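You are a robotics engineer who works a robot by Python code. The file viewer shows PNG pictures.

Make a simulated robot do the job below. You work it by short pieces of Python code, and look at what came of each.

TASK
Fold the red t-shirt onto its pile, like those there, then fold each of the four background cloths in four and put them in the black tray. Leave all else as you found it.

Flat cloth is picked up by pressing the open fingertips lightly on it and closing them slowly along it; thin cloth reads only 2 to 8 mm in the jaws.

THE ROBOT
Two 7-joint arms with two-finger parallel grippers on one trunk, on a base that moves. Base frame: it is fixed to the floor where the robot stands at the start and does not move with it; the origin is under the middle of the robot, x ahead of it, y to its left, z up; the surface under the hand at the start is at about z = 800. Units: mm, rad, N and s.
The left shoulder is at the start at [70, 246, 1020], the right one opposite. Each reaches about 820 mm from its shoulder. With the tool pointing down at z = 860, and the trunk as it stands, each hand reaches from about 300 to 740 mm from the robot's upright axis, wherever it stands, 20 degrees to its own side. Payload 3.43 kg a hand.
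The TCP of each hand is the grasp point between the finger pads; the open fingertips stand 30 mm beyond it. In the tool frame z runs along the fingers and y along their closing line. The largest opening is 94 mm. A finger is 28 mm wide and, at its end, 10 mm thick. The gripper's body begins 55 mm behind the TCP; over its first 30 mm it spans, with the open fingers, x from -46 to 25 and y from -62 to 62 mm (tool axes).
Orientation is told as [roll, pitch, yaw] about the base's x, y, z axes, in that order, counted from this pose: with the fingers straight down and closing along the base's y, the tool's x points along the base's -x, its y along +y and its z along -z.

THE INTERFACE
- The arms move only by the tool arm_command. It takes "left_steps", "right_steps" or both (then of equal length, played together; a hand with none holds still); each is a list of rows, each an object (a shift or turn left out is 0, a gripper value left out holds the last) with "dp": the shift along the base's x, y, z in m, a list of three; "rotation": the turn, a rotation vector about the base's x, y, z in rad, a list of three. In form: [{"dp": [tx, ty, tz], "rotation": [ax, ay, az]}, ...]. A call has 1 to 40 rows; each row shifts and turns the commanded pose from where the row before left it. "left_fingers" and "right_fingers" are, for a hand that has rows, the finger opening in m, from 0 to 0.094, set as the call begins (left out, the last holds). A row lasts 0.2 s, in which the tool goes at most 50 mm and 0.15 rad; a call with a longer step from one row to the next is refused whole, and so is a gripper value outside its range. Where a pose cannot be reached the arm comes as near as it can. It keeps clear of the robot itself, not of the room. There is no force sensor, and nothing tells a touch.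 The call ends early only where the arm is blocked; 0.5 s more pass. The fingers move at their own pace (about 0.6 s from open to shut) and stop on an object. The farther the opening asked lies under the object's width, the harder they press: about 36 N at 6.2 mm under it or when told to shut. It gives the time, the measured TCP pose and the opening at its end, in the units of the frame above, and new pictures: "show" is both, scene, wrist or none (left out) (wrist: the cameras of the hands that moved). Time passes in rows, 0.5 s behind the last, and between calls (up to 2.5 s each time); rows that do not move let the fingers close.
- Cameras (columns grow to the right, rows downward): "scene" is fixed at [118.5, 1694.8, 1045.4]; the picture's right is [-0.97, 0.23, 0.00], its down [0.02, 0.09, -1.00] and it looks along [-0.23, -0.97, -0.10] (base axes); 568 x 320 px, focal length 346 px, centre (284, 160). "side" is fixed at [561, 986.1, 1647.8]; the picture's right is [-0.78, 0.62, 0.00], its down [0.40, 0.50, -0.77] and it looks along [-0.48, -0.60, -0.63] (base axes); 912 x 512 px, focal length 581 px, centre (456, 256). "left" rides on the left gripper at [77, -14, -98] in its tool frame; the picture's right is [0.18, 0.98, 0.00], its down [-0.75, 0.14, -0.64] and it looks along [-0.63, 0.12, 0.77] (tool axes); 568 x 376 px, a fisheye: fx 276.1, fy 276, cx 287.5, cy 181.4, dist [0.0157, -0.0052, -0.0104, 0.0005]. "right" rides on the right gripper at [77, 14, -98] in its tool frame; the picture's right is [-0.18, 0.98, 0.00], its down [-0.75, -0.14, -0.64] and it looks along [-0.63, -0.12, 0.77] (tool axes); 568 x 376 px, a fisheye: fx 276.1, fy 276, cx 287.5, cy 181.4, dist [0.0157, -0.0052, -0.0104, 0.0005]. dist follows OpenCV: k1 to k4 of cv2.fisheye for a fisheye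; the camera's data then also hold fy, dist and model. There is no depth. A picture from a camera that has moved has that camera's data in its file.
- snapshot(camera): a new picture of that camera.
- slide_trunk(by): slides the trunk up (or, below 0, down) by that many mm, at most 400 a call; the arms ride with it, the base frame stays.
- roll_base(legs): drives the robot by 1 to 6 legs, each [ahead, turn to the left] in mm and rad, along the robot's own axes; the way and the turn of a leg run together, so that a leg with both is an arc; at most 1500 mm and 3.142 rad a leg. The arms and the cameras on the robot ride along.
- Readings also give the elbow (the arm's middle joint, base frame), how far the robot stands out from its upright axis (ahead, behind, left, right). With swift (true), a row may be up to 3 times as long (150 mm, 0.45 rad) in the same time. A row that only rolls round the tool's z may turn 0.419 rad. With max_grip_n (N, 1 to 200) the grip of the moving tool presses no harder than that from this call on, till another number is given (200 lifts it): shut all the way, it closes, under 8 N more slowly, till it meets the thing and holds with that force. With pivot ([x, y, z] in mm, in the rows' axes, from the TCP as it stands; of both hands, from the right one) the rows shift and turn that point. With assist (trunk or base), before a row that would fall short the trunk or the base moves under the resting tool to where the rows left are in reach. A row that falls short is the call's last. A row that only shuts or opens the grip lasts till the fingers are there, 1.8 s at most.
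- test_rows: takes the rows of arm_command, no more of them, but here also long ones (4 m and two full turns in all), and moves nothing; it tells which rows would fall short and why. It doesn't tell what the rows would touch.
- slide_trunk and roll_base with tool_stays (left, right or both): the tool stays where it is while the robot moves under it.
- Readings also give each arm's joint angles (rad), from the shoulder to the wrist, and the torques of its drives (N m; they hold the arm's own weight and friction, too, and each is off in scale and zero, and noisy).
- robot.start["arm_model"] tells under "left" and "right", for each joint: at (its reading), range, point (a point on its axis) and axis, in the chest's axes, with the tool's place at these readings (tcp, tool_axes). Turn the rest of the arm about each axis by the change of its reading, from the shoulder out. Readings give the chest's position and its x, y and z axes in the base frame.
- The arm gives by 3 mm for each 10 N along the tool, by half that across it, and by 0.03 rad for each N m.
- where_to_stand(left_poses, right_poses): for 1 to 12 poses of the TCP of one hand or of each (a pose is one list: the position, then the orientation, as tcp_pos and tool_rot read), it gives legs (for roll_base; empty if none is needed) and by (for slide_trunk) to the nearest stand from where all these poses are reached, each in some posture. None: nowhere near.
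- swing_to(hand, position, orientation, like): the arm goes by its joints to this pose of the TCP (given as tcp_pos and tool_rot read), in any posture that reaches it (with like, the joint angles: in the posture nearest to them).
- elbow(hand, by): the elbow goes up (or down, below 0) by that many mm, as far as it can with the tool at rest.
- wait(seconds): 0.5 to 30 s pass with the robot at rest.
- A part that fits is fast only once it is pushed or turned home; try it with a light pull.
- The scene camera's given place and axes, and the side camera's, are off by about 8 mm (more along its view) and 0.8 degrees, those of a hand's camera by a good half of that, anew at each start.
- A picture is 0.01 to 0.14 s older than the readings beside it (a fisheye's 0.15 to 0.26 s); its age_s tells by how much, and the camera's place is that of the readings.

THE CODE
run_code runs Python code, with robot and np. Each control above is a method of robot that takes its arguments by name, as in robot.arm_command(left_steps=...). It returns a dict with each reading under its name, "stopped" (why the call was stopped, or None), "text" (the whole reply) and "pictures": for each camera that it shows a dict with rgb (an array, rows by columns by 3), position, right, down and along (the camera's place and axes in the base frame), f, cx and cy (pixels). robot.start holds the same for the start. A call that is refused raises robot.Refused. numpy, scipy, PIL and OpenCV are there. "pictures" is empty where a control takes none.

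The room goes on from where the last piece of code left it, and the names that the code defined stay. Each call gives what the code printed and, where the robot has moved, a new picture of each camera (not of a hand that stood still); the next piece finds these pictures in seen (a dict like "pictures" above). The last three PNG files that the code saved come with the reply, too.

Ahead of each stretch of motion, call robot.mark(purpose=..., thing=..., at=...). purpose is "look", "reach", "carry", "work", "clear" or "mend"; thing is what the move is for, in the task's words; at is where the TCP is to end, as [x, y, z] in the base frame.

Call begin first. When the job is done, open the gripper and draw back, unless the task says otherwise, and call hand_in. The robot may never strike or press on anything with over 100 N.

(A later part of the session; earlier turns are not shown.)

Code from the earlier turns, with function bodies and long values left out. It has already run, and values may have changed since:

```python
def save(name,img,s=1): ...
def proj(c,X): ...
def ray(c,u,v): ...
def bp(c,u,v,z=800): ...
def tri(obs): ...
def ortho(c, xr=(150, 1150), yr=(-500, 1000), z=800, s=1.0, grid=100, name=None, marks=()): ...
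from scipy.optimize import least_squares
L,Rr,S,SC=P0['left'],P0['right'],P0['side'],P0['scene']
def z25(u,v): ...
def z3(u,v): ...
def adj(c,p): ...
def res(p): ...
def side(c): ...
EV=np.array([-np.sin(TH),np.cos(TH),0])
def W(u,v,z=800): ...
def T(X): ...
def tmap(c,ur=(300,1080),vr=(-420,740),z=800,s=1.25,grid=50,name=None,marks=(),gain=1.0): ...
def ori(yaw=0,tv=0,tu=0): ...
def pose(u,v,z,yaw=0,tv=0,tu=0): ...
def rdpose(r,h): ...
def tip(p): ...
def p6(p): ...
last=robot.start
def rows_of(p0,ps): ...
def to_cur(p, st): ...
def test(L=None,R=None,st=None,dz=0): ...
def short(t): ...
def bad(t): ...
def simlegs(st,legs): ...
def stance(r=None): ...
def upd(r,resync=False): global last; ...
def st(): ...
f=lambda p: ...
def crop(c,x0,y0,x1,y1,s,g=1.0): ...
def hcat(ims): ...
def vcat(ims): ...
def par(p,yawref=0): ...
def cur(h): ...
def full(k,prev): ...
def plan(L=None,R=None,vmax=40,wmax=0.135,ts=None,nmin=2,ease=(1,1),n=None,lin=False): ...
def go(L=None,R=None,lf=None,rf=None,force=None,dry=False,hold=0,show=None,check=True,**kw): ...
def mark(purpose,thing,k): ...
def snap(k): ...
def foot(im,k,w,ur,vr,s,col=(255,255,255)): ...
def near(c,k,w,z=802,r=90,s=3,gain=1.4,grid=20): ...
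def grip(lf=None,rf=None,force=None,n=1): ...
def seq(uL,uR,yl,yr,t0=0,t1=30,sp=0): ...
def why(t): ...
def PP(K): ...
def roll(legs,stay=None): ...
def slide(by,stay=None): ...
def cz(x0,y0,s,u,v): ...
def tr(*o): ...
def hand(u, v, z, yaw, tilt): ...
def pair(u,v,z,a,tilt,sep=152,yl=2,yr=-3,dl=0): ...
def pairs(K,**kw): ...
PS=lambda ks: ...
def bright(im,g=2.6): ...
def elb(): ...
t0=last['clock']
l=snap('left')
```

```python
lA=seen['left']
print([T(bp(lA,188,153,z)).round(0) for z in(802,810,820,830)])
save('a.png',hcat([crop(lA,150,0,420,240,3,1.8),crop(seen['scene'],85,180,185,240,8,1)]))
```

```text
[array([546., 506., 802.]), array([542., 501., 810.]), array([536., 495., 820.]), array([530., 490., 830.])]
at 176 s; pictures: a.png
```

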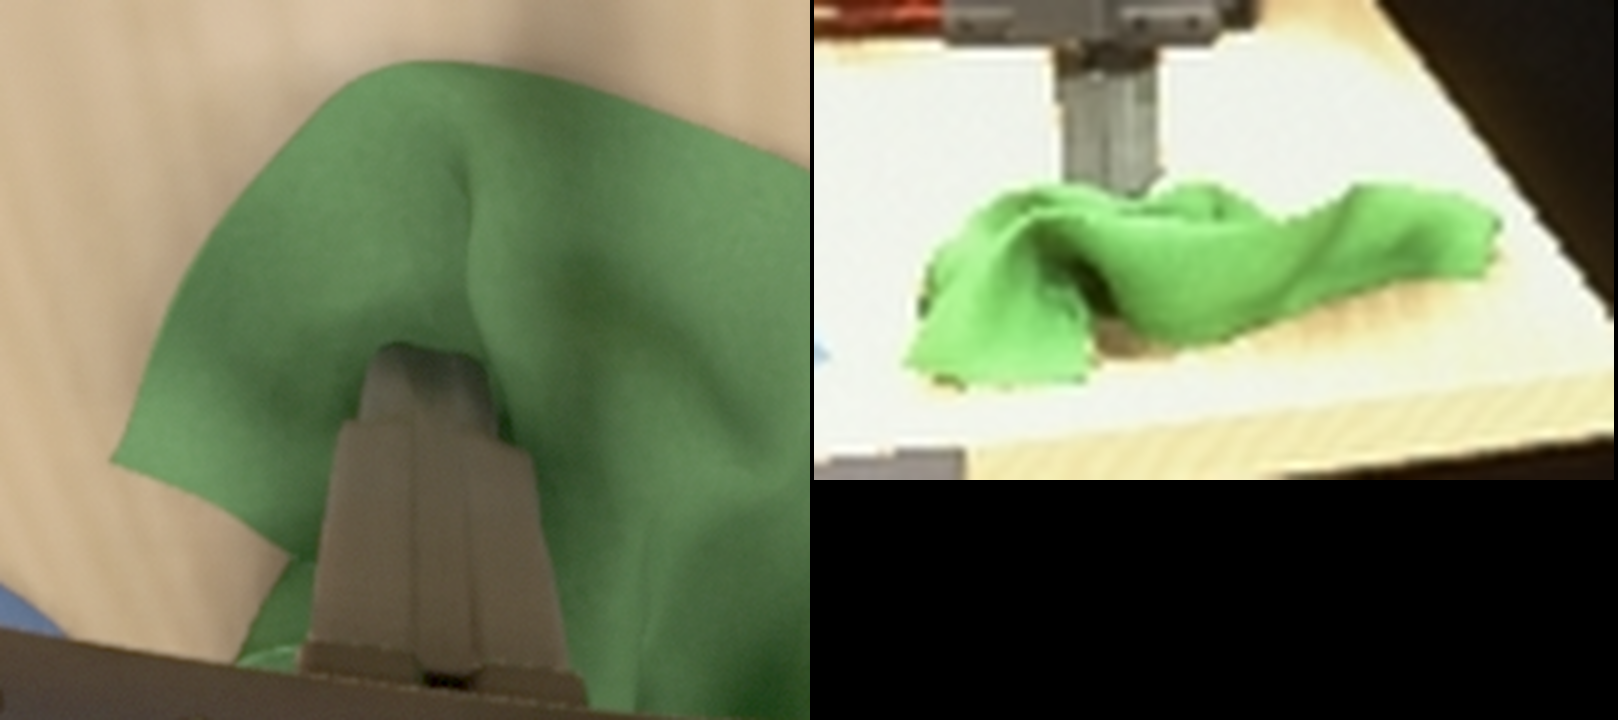

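```python
go([(492,509,826,69)],None,vmax=14)
go([(505,506,836,72)],None,lf=46,force=30,vmax=14); st()
l=snap('left')
save('a.png',hcat([near(l,(505,506,802,72),46,z=802,r=70,s=4,gain=1.6),crop(l,150,0,440,240,2.3,1.8)]))
```

```text
left tip [505.6 505.  839. ] cmd [505. 506. 836.] rot err 0.006 grip 46.1 q [ 2.63  1.06 -0.32  2.4   0.98  0.77 -1.13]
right tip [801.   98.6 986.6] cmd [802.9  98.1 985.1] rot err 0.001 grip 34.0 q [ 2.33  0.04  0.46  1.6  -0.21 -0.99 -1.11]
stance [271.5  131.25   0.12] chest z 1227.5 stopped None t 178.3
at 178 s; pictures: scene, left, side, a.png
```

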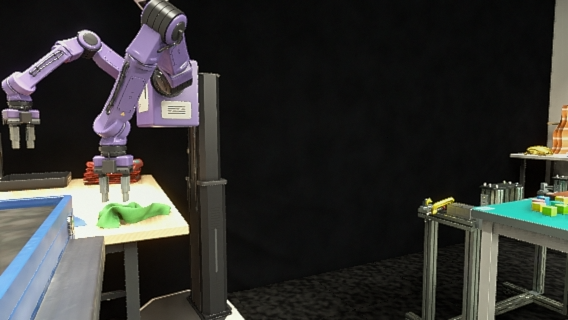

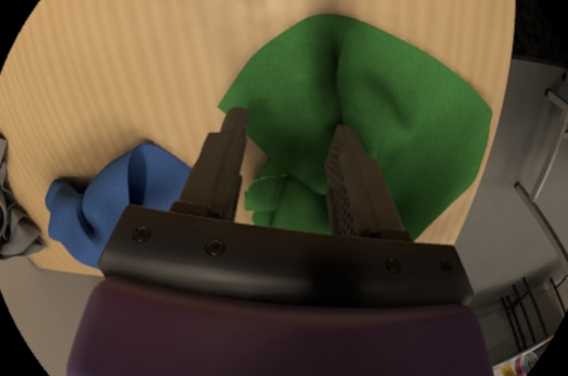

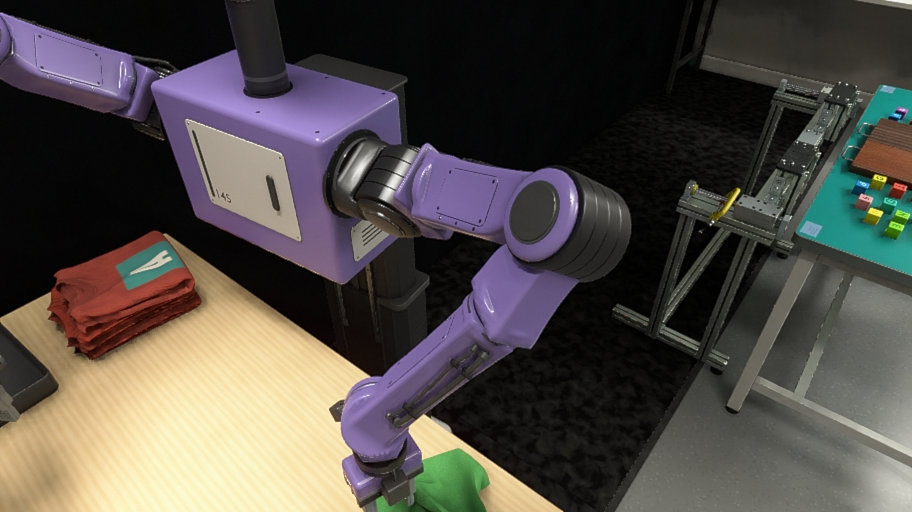

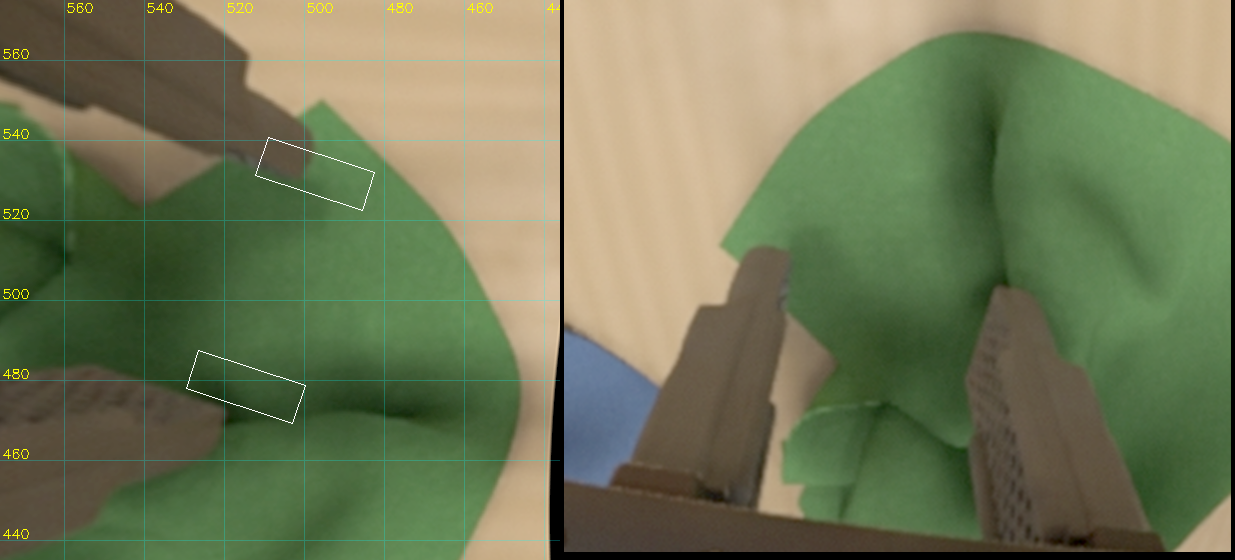

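```python
go([hand(510,502,822,80,5),hand(510,502,797.5,80,5)],None,vmax=14); st()
l0=snap('left')
grip(0,None,7); print(last['left_grip_width']); st()
l=snap('left'); save('a.png',hcat([crop(x,180,40,400,200,3.5,1.8) for x in(l0,l)]))
```

```text
left tip [509.8 501.8 804. ] cmd [510.  502.  797.5] rot err 0.011 grip 46.1 q [ 2.26  1.14  0.01  2.27  0.96  0.91 -1.05]
right tip [800.4  97.9 987.9] cmd [802.9  98.1 985.1] rot err 0.001 grip 34.0 q [ 2.33  0.04  0.46  1.6  -0.21 -0.99 -1.11]
stance [271.5  131.25   0.12] chest z 1228.3 stopped None t 179.4
0.0
left tip [511.6 501.3 802.3] cmd [510.  502.  797.5] rot err 0.008 grip 0.0 q [ 2.25  1.14  0.03  2.26  0.97  0.9  -1.05]
right tip [801.6  98.5 987.3] cmd [802.9  98.1 985.1] rot err 0.001 grip 34.0 q [ 2.33  0.04  0.46  1.6  -0.21 -0.99 -1.11]
stance [271.5  131.25   0.12] chest z 1228.3 stopped None t 184.6
at 185 s; pictures: scene, left, side, a.png
```

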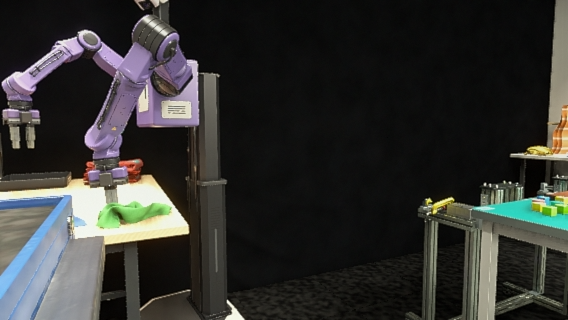

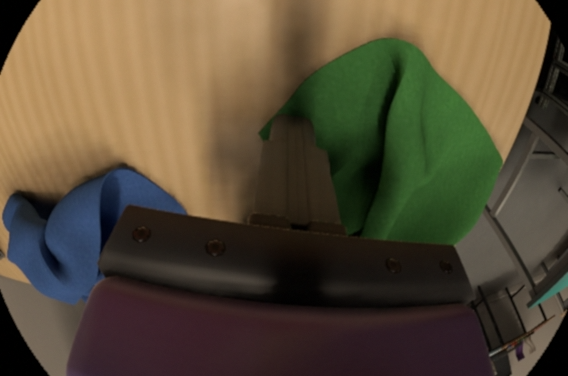

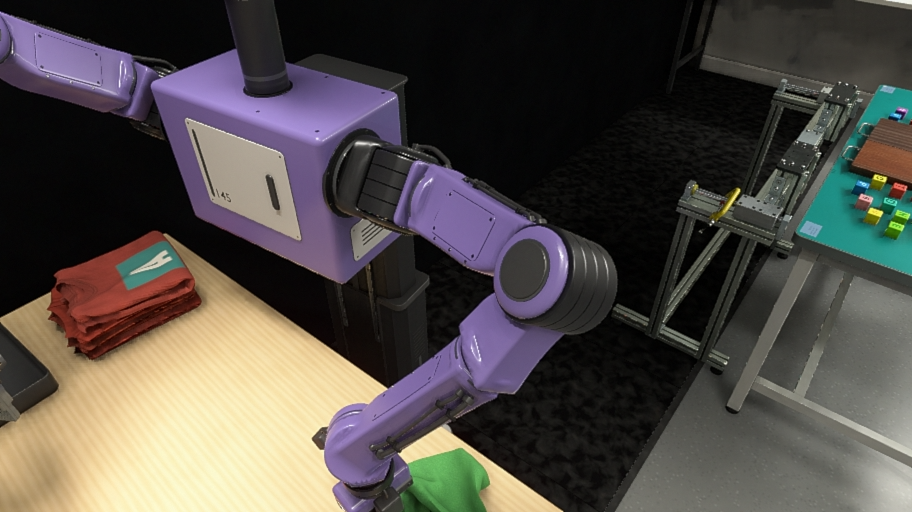

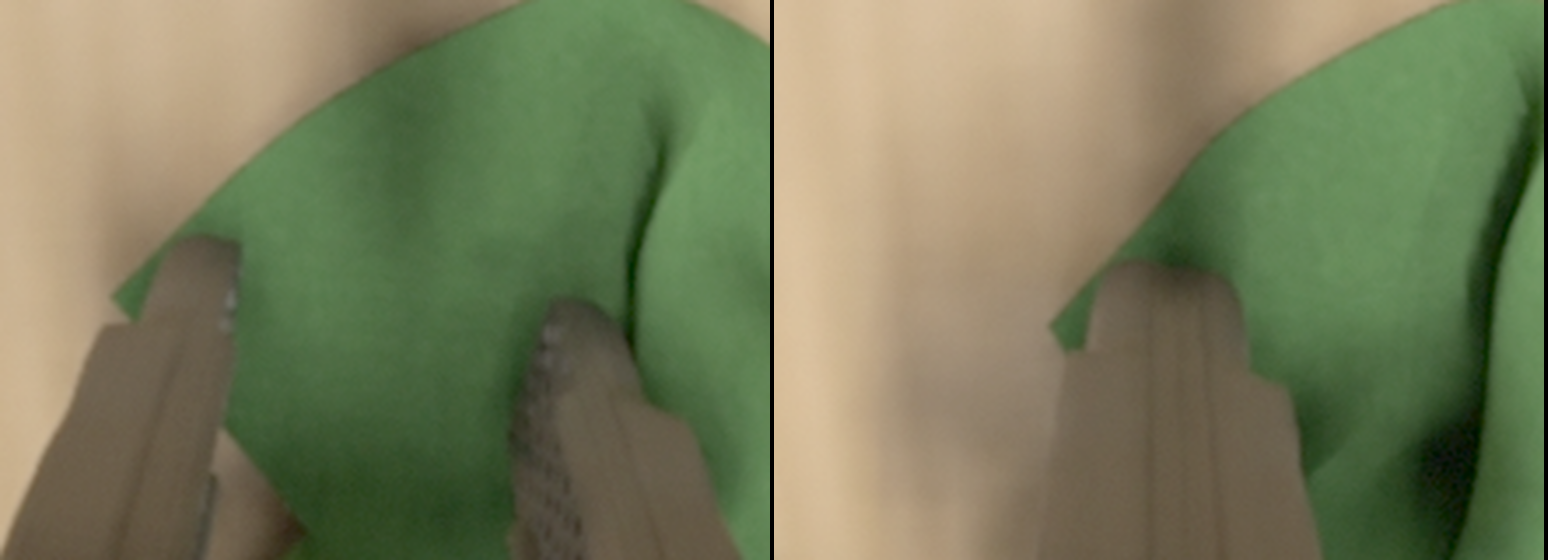

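```python
lA=seen['left']
for z in(815,830,845): print(z,[T(bp(lA,x,y,z)).round(0) for x,y in[(405,55),(400,100),(392,150),(385,200)]])
mark('mend','green cloth (take its standing ridge)',(455,500,806,85))
go([hand(506,502,830,80,2),hand(480,502,858,84,0),hand(458,502,858,86,0)],None,lf=None,vmax=22)
grip(56,None,30); st()
l=snap('left')
save('a.png',hcat([near(l,(458,502,802,86),56,z=825,r=80,s=3.5,gain=1.6),crop(l,150,0,440,240,2.3,1.8),crop(snap('side'),360,400,510,512,4,1.2)]))
```

```text
815 [array([461., 447., 815.]), array([459., 470., 815.]), array([457., 499., 815.]), array([451., 536., 815.])]
830 [array([470., 444., 830.]), array([468., 463., 830.]), array([465., 488., 830.]), array([461., 521., 830.])]
845 [array([478., 440., 845.]), array([476., 456., 845.]), array([474., 478., 845.]), array([470., 505., 845.])]
rows 6 left hand would fall short: row 5, 6 (row 5: joint 4 at its end (1 is at the shoulder); short by 7.0 mm and 0.017 rad; the last pose is in reach with the trunk moved by -350.0 mm; with assist the robot looks for a place from which the rows are in reach)
Traceback (most recent call last):
  File "code86", line 5, in <module>
    go([hand(506,502,830,80,2),hand(480,502,858,84,0),hand(458,502,858,86,0)],None,lf=None,vmax=22)
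    ~~^^^^^^^^^^^^^^^^^^^^^^^^^^^^^^^^^^^^^^^^^^^^^^^^^^^^^^^^^^^^^^^^^^^^^^^^^^^^^^^^^^^^^^^^^^^^^
  File "code15", line 46, in go
    raise RuntimeError('not in reach')
RuntimeError: not in reach
at 185 s; pictures: scene, side
```

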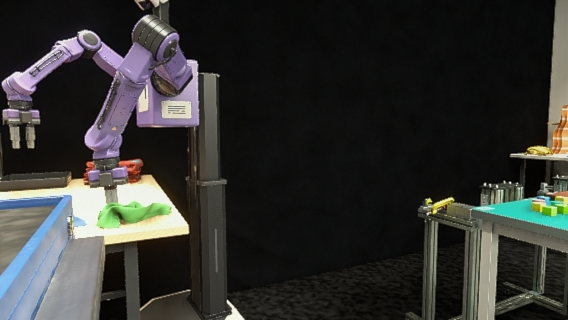

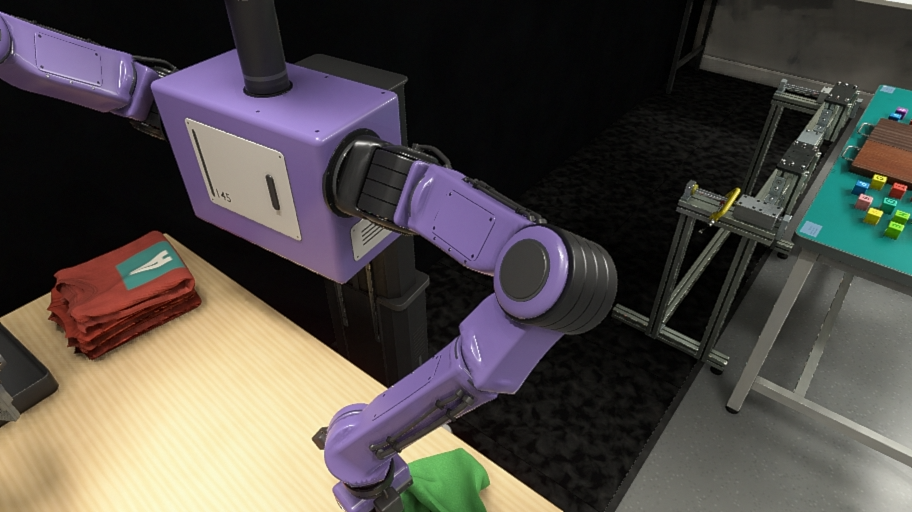

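```python
go([hand(506,500,830,80,7),hand(485,490,856,84,10),hand(458,482,856,86,12)],None,lf=50,force=30,vmax=22); st()
l=snap('left')
save('a.png',hcat([near(l,(458,482,802,86),50,z=825,r=80,s=3.5,gain=1.6),crop(l,150,0,440,240,2.3,1.8),crop(snap('side'),360,400,510,512,4,1.2)]))
```

```text
left tip [458.2 483.8 858.8] cmd [458. 482. 856.] rot err 0.005 grip 50.5 q [ 2.62  1.06 -0.25  2.47  1.13  1.   -1.04]
right tip [803.   98.  985.7] cmd [802.9  98.1 985.1] rot err 0.002 grip 34.0 q [ 2.33  0.04  0.46  1.6  -0.21 -0.99 -1.11]
stance [271.5  131.25   0.12] chest z 1227.8 stopped None t 186.4
at 186 s; pictures: scene, left, side, a.png
```

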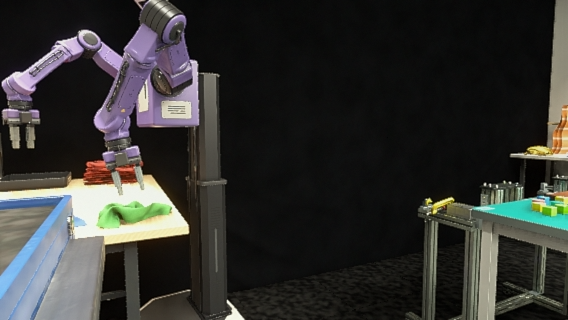

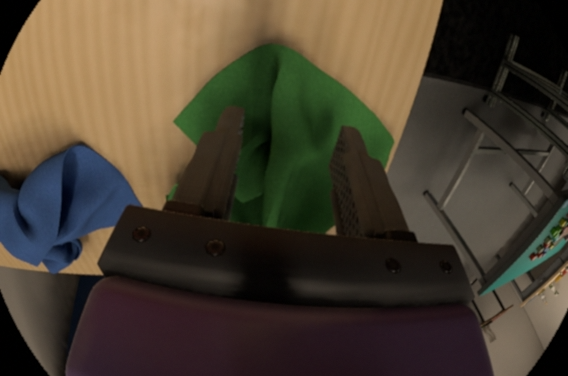

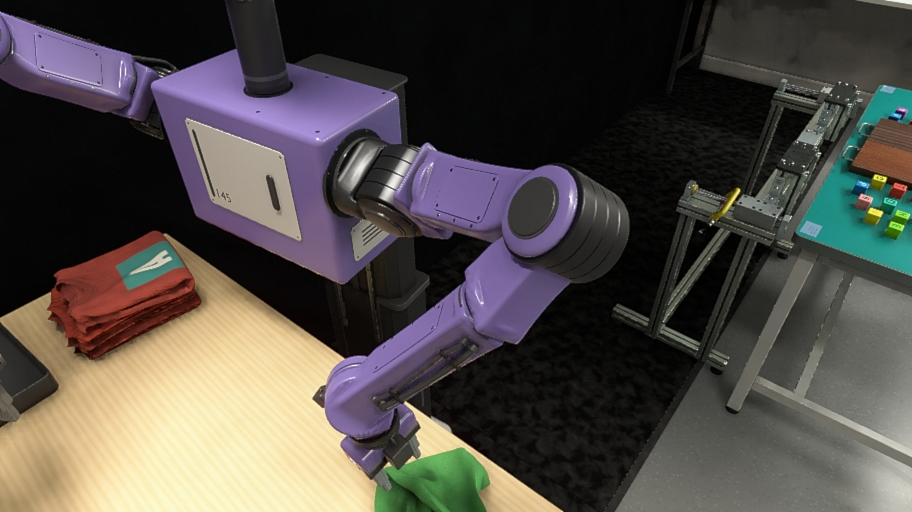

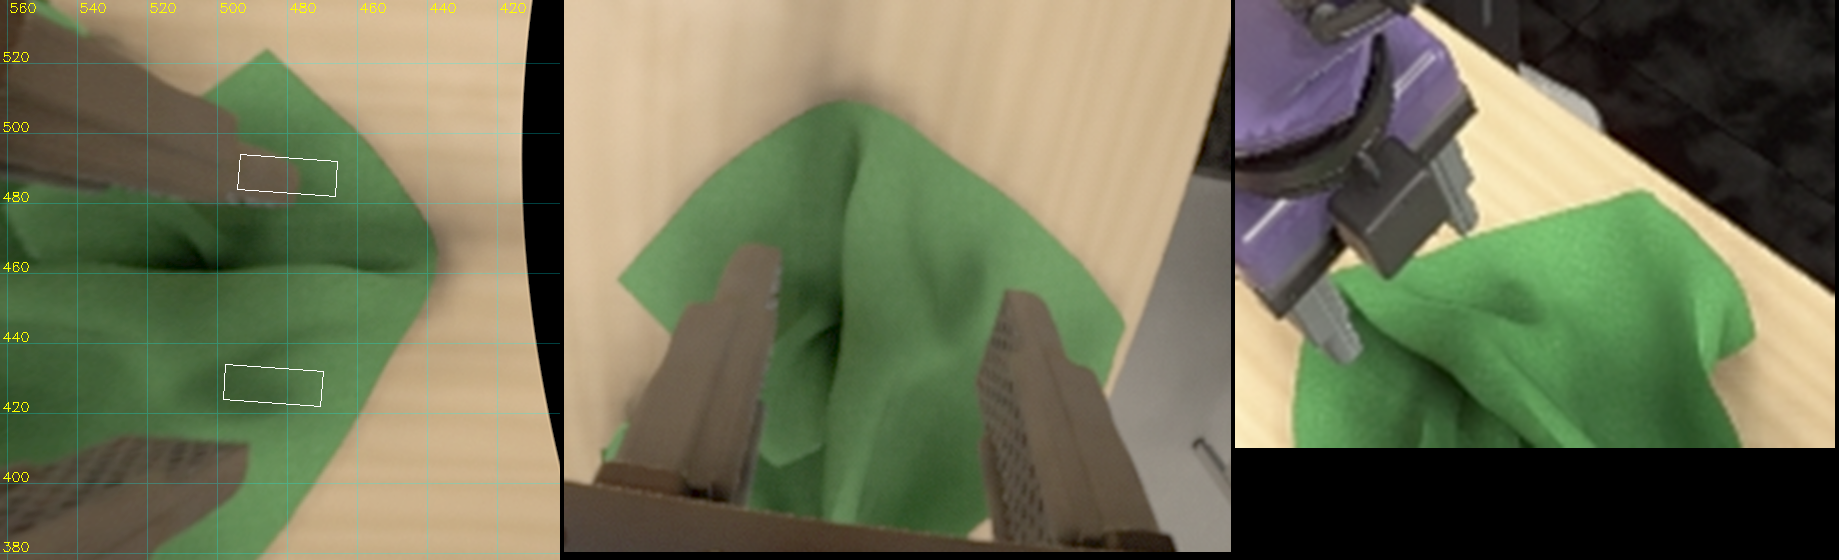

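```python
def elbow_worst(ps):
    C=np.array(last['chest position']); ax=np.array(last['chest axes'])
    S=C+np.array([69.9,-246.4,-3])@ax; out=[]
    for p in ps:
        Wp=p[0]-190*p[1].apply([0,0,1]); d=np.linalg.norm(Wp-S); n=(Wp-S)/d
        a=(291**2-335**2+d*d)/(2*d); rad=np.sqrt(max(291**2-a*a,0)); c=S+a*n
        out.append(c@EV-rad*np.sqrt(max(1-(n@EV)**2,0)))
    return round(min(out))
go([hand(456,470,808,86,11)],None,vmax=18)
grip(0,None,30); st()
Lk=[(470,465,870,86,10,0),(560,420,1020,88,4,0),(650,370,1200,90,0,0)]
Rk=[(780,100,1000,112,0,10),(730,110,1020,100,0,32),(690,120,1030,90,0,55)]
print(elbow_worst(PS(Rk)))
if last['left_grip_width']>0.6:
    mark('carry','green cloth (let it hang)',Lk[-1])
    go(Lk,Rk,rf=50,vmax=36); st(); elb()
```

```text
left tip [454.4 471.8 812. ] cmd [456. 470. 808.] rot err 0.004 grip 2.4 q [ 2.25  1.16  0.    2.39  0.92  1.02 -0.91]
right tip [803.1  98.  985.6] cmd [802.9  98.1 985.1] rot err 0.002 grip 34.0 q [ 2.33  0.04  0.46  1.6  -0.21 -0.99 -1.11]
stance [271.5  131.25   0.12] chest z 1228.2 stopped None t 189.3
-349
rows 15 left hand would fall short: row 4, 5 (row 4: joint 4 at its end (1 is at the shoulder); short by 34.0 mm and 0.017 rad; another posture of the arm reaches the last pose; with assist the robot looks for a place from which the rows are in reach)
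Traceback (most recent call last):
  File "code88", line 17, in <module>
    go(Lk,Rk,rf=50,vmax=36); st(); elb()
    ~~^^^^^^^^^^^^^^^^^^^^^
  File "code15", line 46, in go
    raise RuntimeError('not in reach')
RuntimeError: not in reach
at 189 s; pictures: scene, left, side
```

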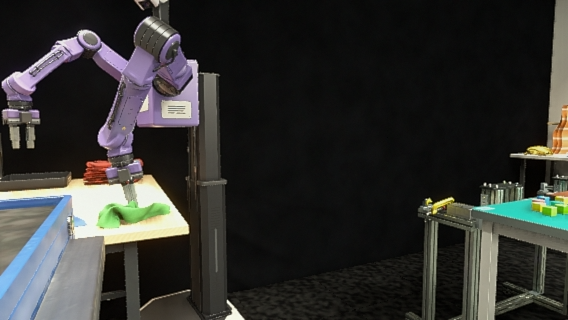

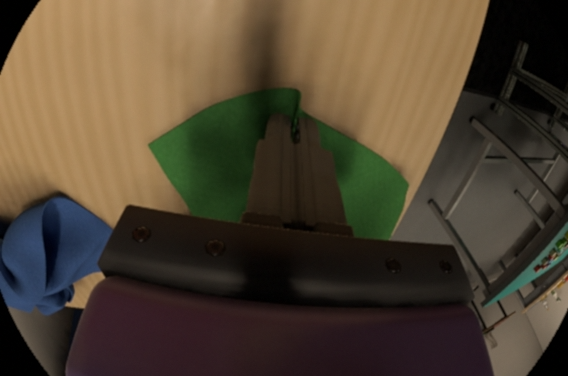

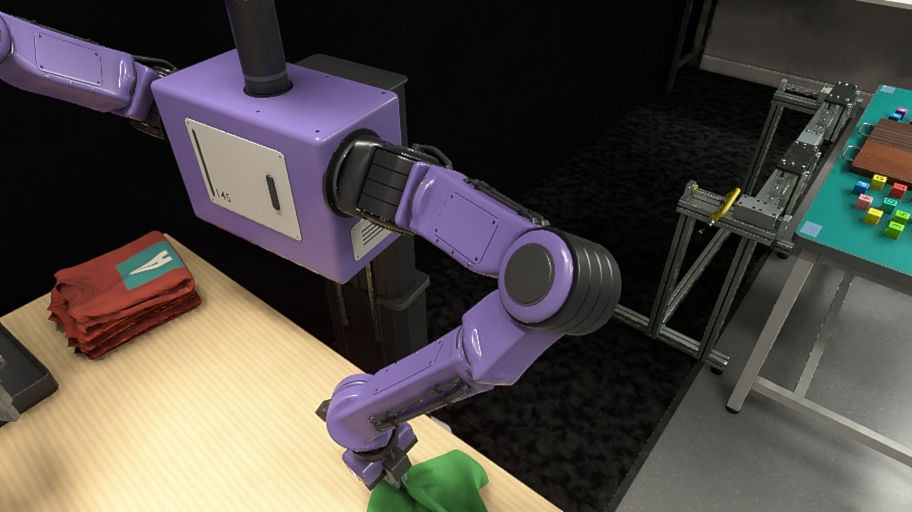

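```python
Lk=[(490,455,860,86,12,0),(590,400,1000,88,8,0),(650,360,1200,90,0,0)]
mark('carry','green cloth (let it hang)',Lk[-1])
go(Lk,Rk,rf=50,vmax=36); st(); elb()
```

```text
left tip [ 649.3  361.3 1201.3] cmd [ 650.  360. 1200.] rot err 0.009 grip 2.4 q [ 2.72  0.77  0.86  1.99  1.76  1.82 -1.36]
right tip [ 688.6  119.5 1030.5] cmd [ 690.  120. 1030.] rot err 0.002 grip 49.6 q [ 2.28  0.96  0.56  2.22 -0.13 -0.41 -1.37]
stance [271.5  131.25   0.12] chest z 1228.3 stopped None t 193.0
elbows [ 400.  580. 1423.] [ 546. -311. 1323.]
at 193 s; pictures: scene, right, left, side
```

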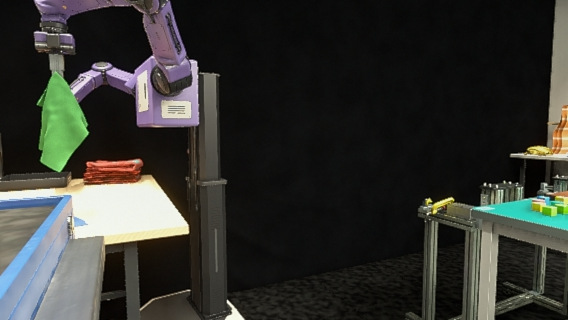

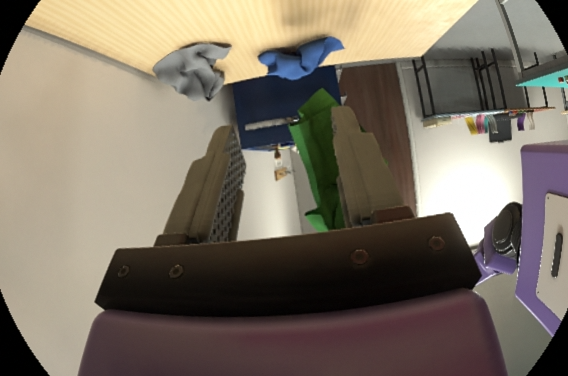

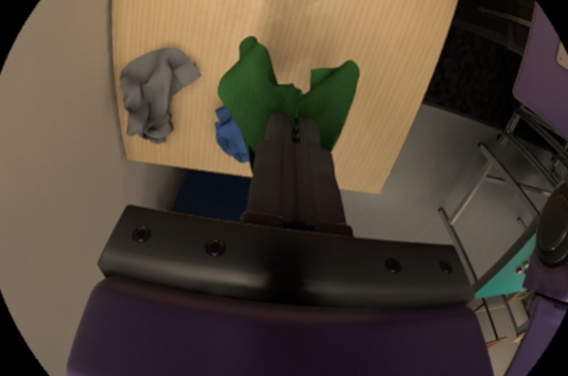

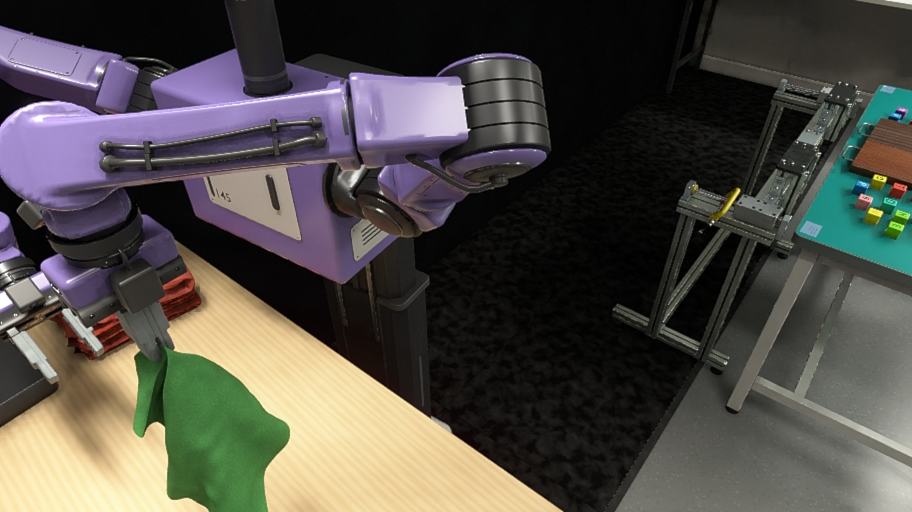

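```python
l,r_,s_,sc=seen['left'],seen['right'],side(seen['side']),seen['scene']
save('a.png',hcat([crop(sc,25,60,105,180,7,1.1),crop(s_,120,330,310,512,4.5,1.4)]))
save('b.png',hcat([crop(r_,260,75,380,240,5,1.4)[::-1,::-1],crop(l,200,20,380,180,5,1.9)]))
```

```text
at 193 s; pictures: a.png, b.png
```

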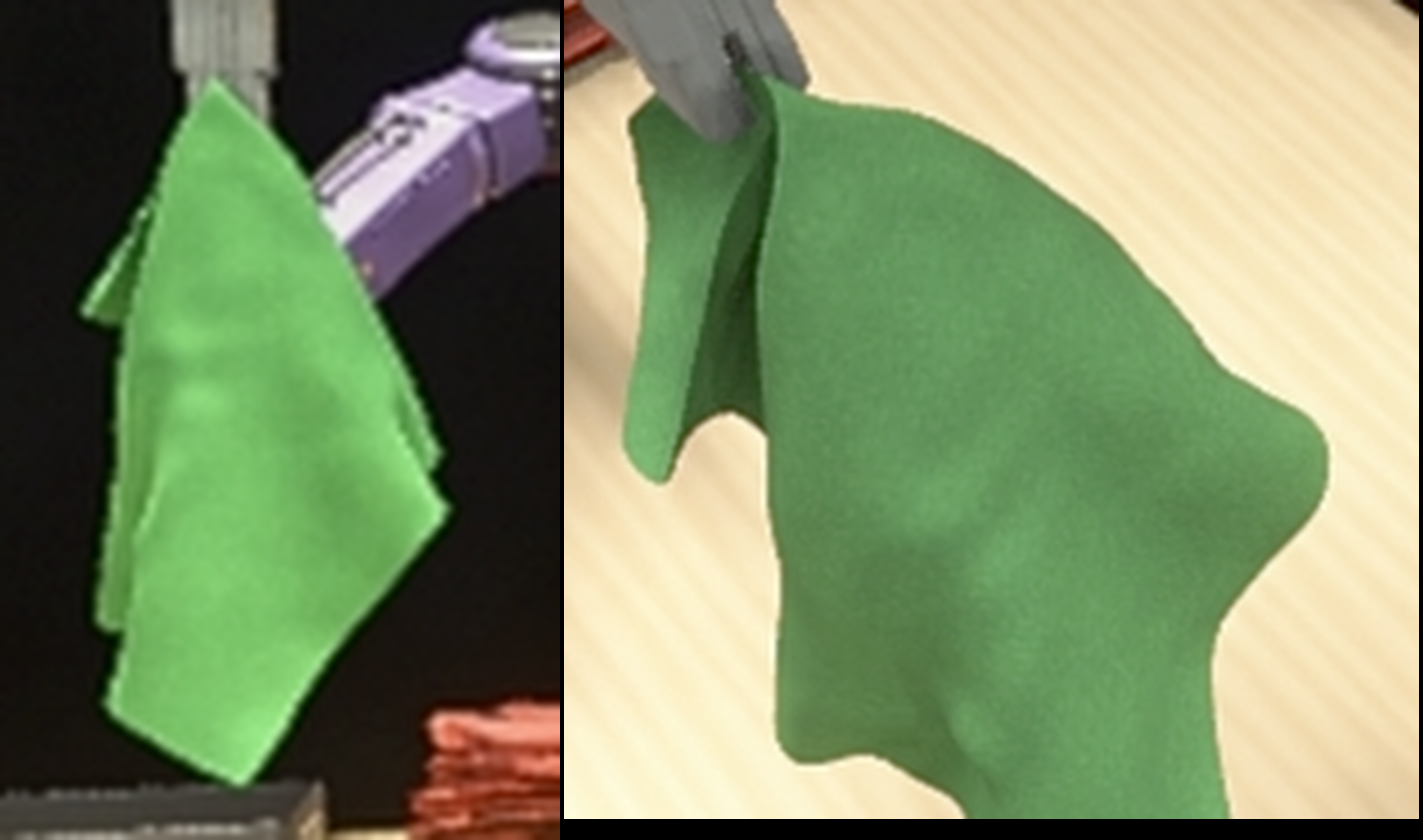

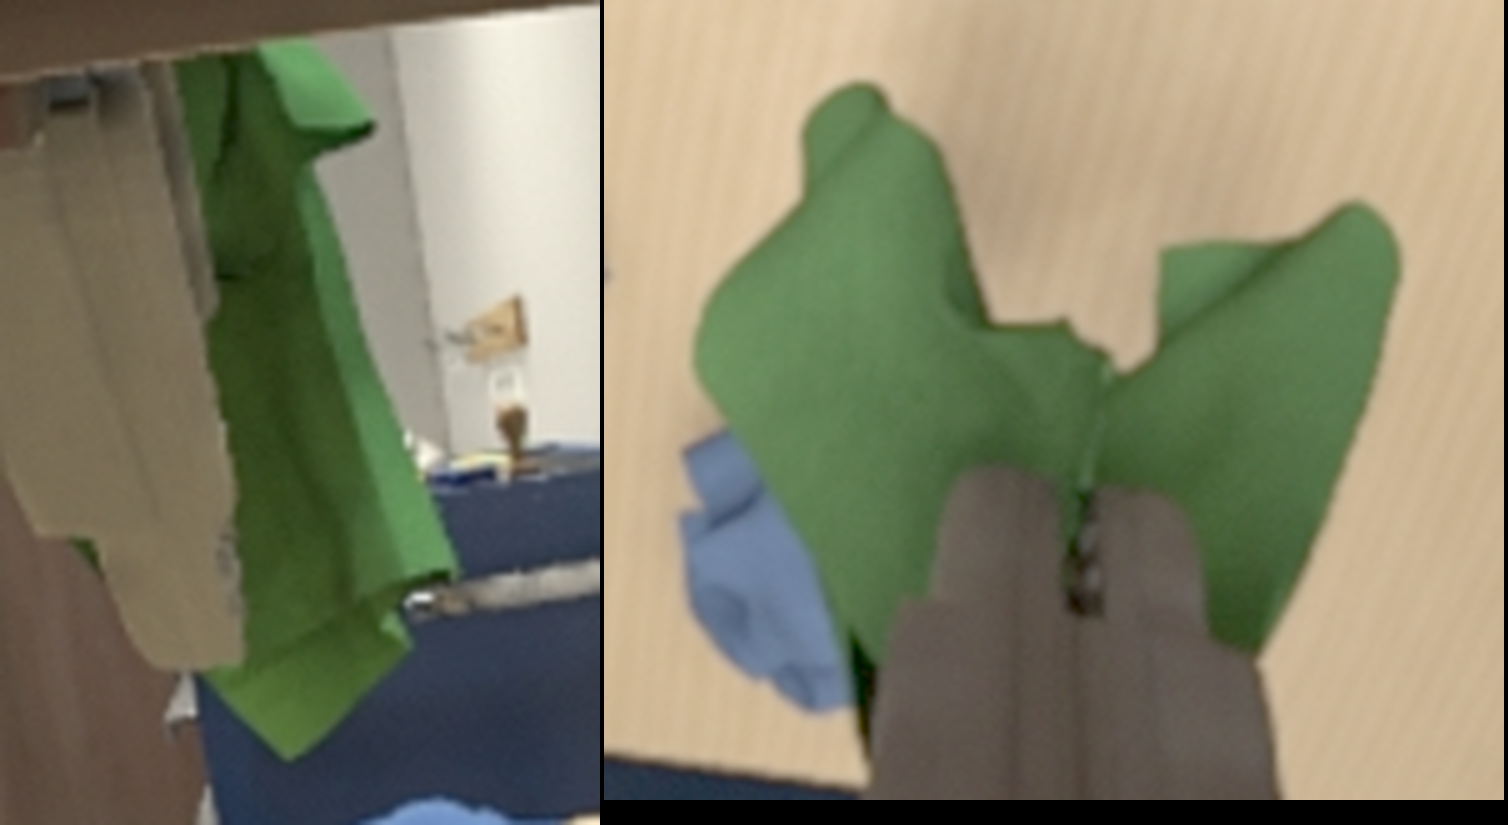

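```python
cps=[(np.array([415,-314,800.]),cz(0,150,8,1208,198)),(W(337,714,800),cz(0,150,8,1508,597)),(W(695.7,177.7,1008),cz(30,120,8,1035-844,175)),(W(549.4,179.9,1006),cz(30,120,8,1415-844,171)),(W(649.3,361.3,1223),cz(25,60,7,225,73))]
def res2(p):
    c=adj(SC,p); return np.concatenate([np.concatenate([proj(c,X)-uv for X,uv in cps]),p[:3]/0.014*.5,p[3:6]/8*.5])
SCP=least_squares(res2,np.zeros(6),x_scale=[.01]*3+[8]*3).x; print(SCP,res2(SCP).round(1))
_snap=snap
def snap(k):
    c=robot.snapshot(camera=k)['pictures'][k]
    return side(c) if k=='side' else adj(c,SCP) if k=='scene' else c
sc=adj(seen['scene'],SCP)
def rz(x1,y1,s,u,v): return (x1-1-((u+.5)/s-.5),y1-1-((v+.5)/s-.5))
print('lowest',tr((sc,cz(25,60,7,240,785)),(r_,rz(380,240,5,288,760))))
print('fold +u',tr((sc,cz(25,60,7,107,712)),(r_,rz(380,240,5,410,648))),tr((sc,cz(25,60,7,107,712)),(s_,cz(120,330,4.5,790-564,757))))
print('fold -u',tr((sc,cz(25,60,7,450,508)),(s_,cz(120,330,4.5,1325-564,450))))
print('fold +u2',tr((sc,cz(25,60,7,97,622)),(s_,cz(120,330,4.5,650-564,478))))
for v in(380,420,450): 
    d=ray(sc,*cz(25,60,7,240,785)); p=sc['position']; t=(v-p@EV)/(d@EV); print(T(p+t*d))
```

```text
[-0.01 -0.    0.01 10.58 -9.83 -0.15] [ 0.4  0.2 -0.  -0.1 -0.2 -0.7 -0.3 -0.4  0.1  0.9 -0.3 -0.1  0.2  0.7
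 -0.6 -0. ]
lowest (array([649. , 443.6, 925.5]), array([0.4, 0.4]))
fold +u (array([695.1, 438.1, 958.2]), array([1.5, 1.5])) (array([707.7, 334.4, 950.4]), array([4., 4.]))
fold -u (array([ 572.5,  429.5, 1037.3]), array([3.3, 3.3]))
fold +u2 (array([706.1, 264. , 991.5]), array([19.6, 19.6]))
[657.89 380.   919.05]
[652.53 420.   923.13]
[648.5  450.   926.19]
at 193 s; pictures: none, as the robot has not moved
```

```python
Lk=[(690,305,1300,135,0,0),(722,255,1365,180,0,0)]
Rk=[(665,135,1045,90,0,90),(640,160,1060,90,0,125)]
print(elbow_worst(PS(Rk)))
mark('reach','green cloth (lowest corner)',(640,262,1110,90,0,125))
go(Lk,Rk,vmax=30); st(); elb()
robot.wait(seconds=1.0)
r_,s_,sc=snap('right'),snap('side'),snap('scene')
save('a.png',hcat([crop(sc,15,10,115,160,5,1.1),crop(r_,180,40,400,250,3.5,1.4)[::-1,::-1]]))
```

```text
-356
left tip [ 721.9  255.1 1366.2] cmd [ 722.  255. 1365.] rot err 0.008 grip 2.4 q [ 2.71  0.13  0.86  1.12  1.9   2.26 -0.25]
right tip [ 639.1  160.2 1061.2] cmd [ 640.  160. 1060.] rot err 0.004 grip 49.6 q [ 0.89  0.92  1.42  1.92  1.01 -1.28 -2.53]
stance [271.5  131.25   0.12] chest z 1228.3 stopped None t 197.1
elbows [ 444.  416. 1477.] [ 546. -300. 1097.]
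at 198 s; pictures: scene, right, left, side, a.png
```

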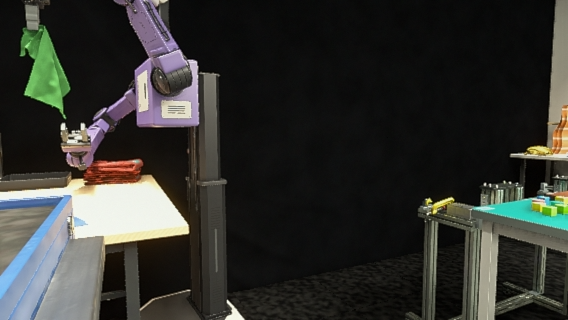

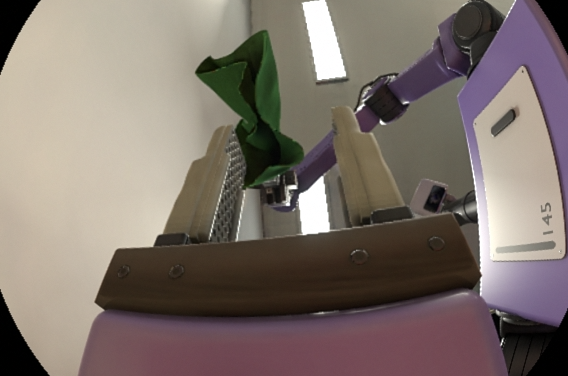

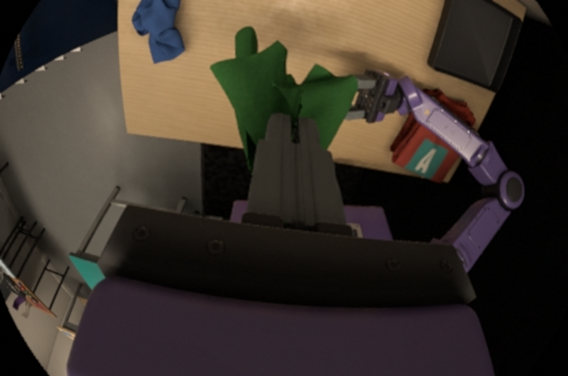

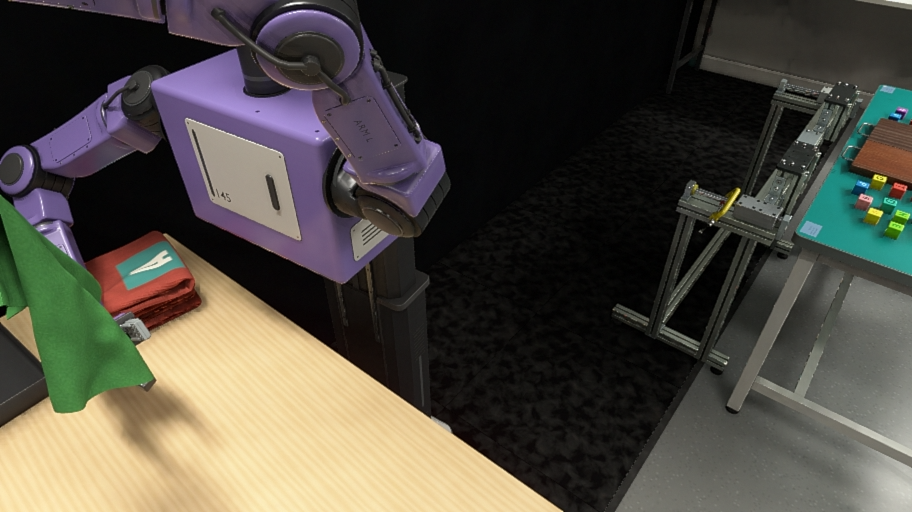

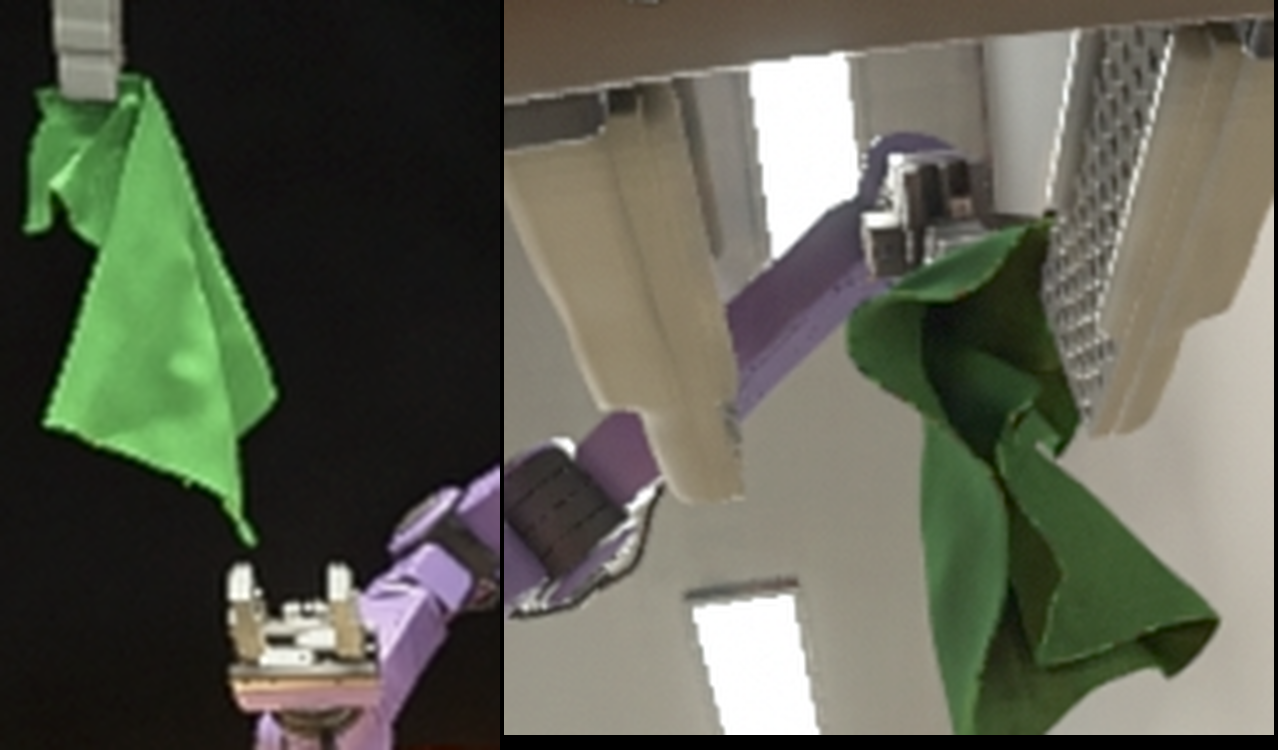

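```python
save('a.png',hcat([crop(s_,40,300,180,425,5,1.4),crop(r_,185,15,315,195,4,1.6)]))
print('corner',tr((sc,cz(15,10,5,255,546)),(s_,(155.5,379.5)),(r_,(266,30))), tr((s_,(155.5,379.5)),(r_,(266,30))))
```

```text
corner (array([ 645.6,  274.2, 1081.8]), array([1.5, 3.9, 4.5])) (array([ 661.4,  362.5, 1165.7]), array([1.1, 1.1]))
at 198 s; pictures: a.png
```

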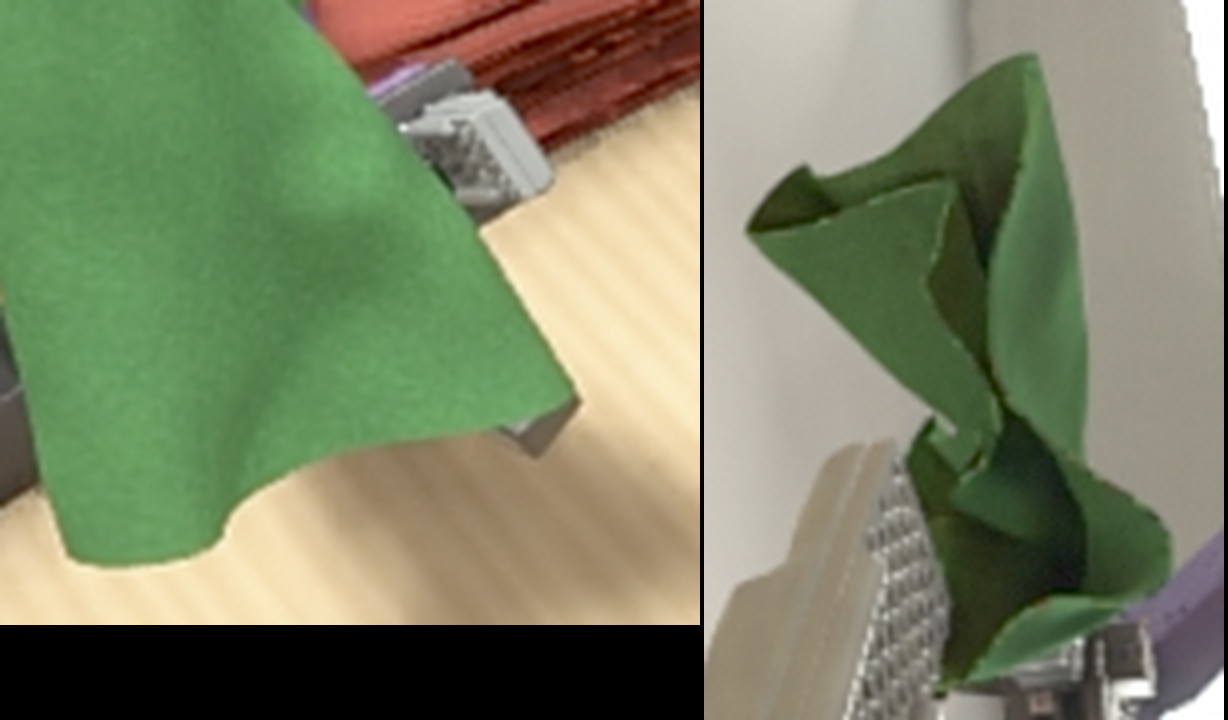

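```python
X,e=tr((sc,cz(15,10,5,255,546)),(s_,cz(40,300,5,580,398))); print(X,e)
tgt=X+np.array([12,16,26])
go(None,[(tgt[0]-2,tgt[1]-45,tgt[2]-28,90,0,125),(*tgt,90,0,125)],vmax=22); st()
r_,s_,sc=snap('right'),snap('side'),snap('scene')
save('a.png',hcat([crop(sc,35,80,95,150,8,1.1),crop(r_,180,20,400,210,3,1.5),crop(s_,90,310,210,430,4.5,1.4)]))
```

```text
[ 643.9  278.7 1081.6] [0.4 0.4]
left tip [ 721.8  255.5 1366.3] cmd [ 722.  255. 1365.] rot err 0.008 grip 2.4 q [ 2.71  0.13  0.86  1.12  1.9   2.26 -0.26]
right tip [ 655.1  294.8 1109.6] cmd [ 655.9  294.7 1107.6] rot err 0.005 grip 49.6 q [ 0.95  0.55  1.52  1.8   1.09 -0.97 -2.73]
stance [271.5  131.25   0.12] chest z 1228.3 stopped None t 201.3
at 201 s; pictures: scene, right, side, a.png
```

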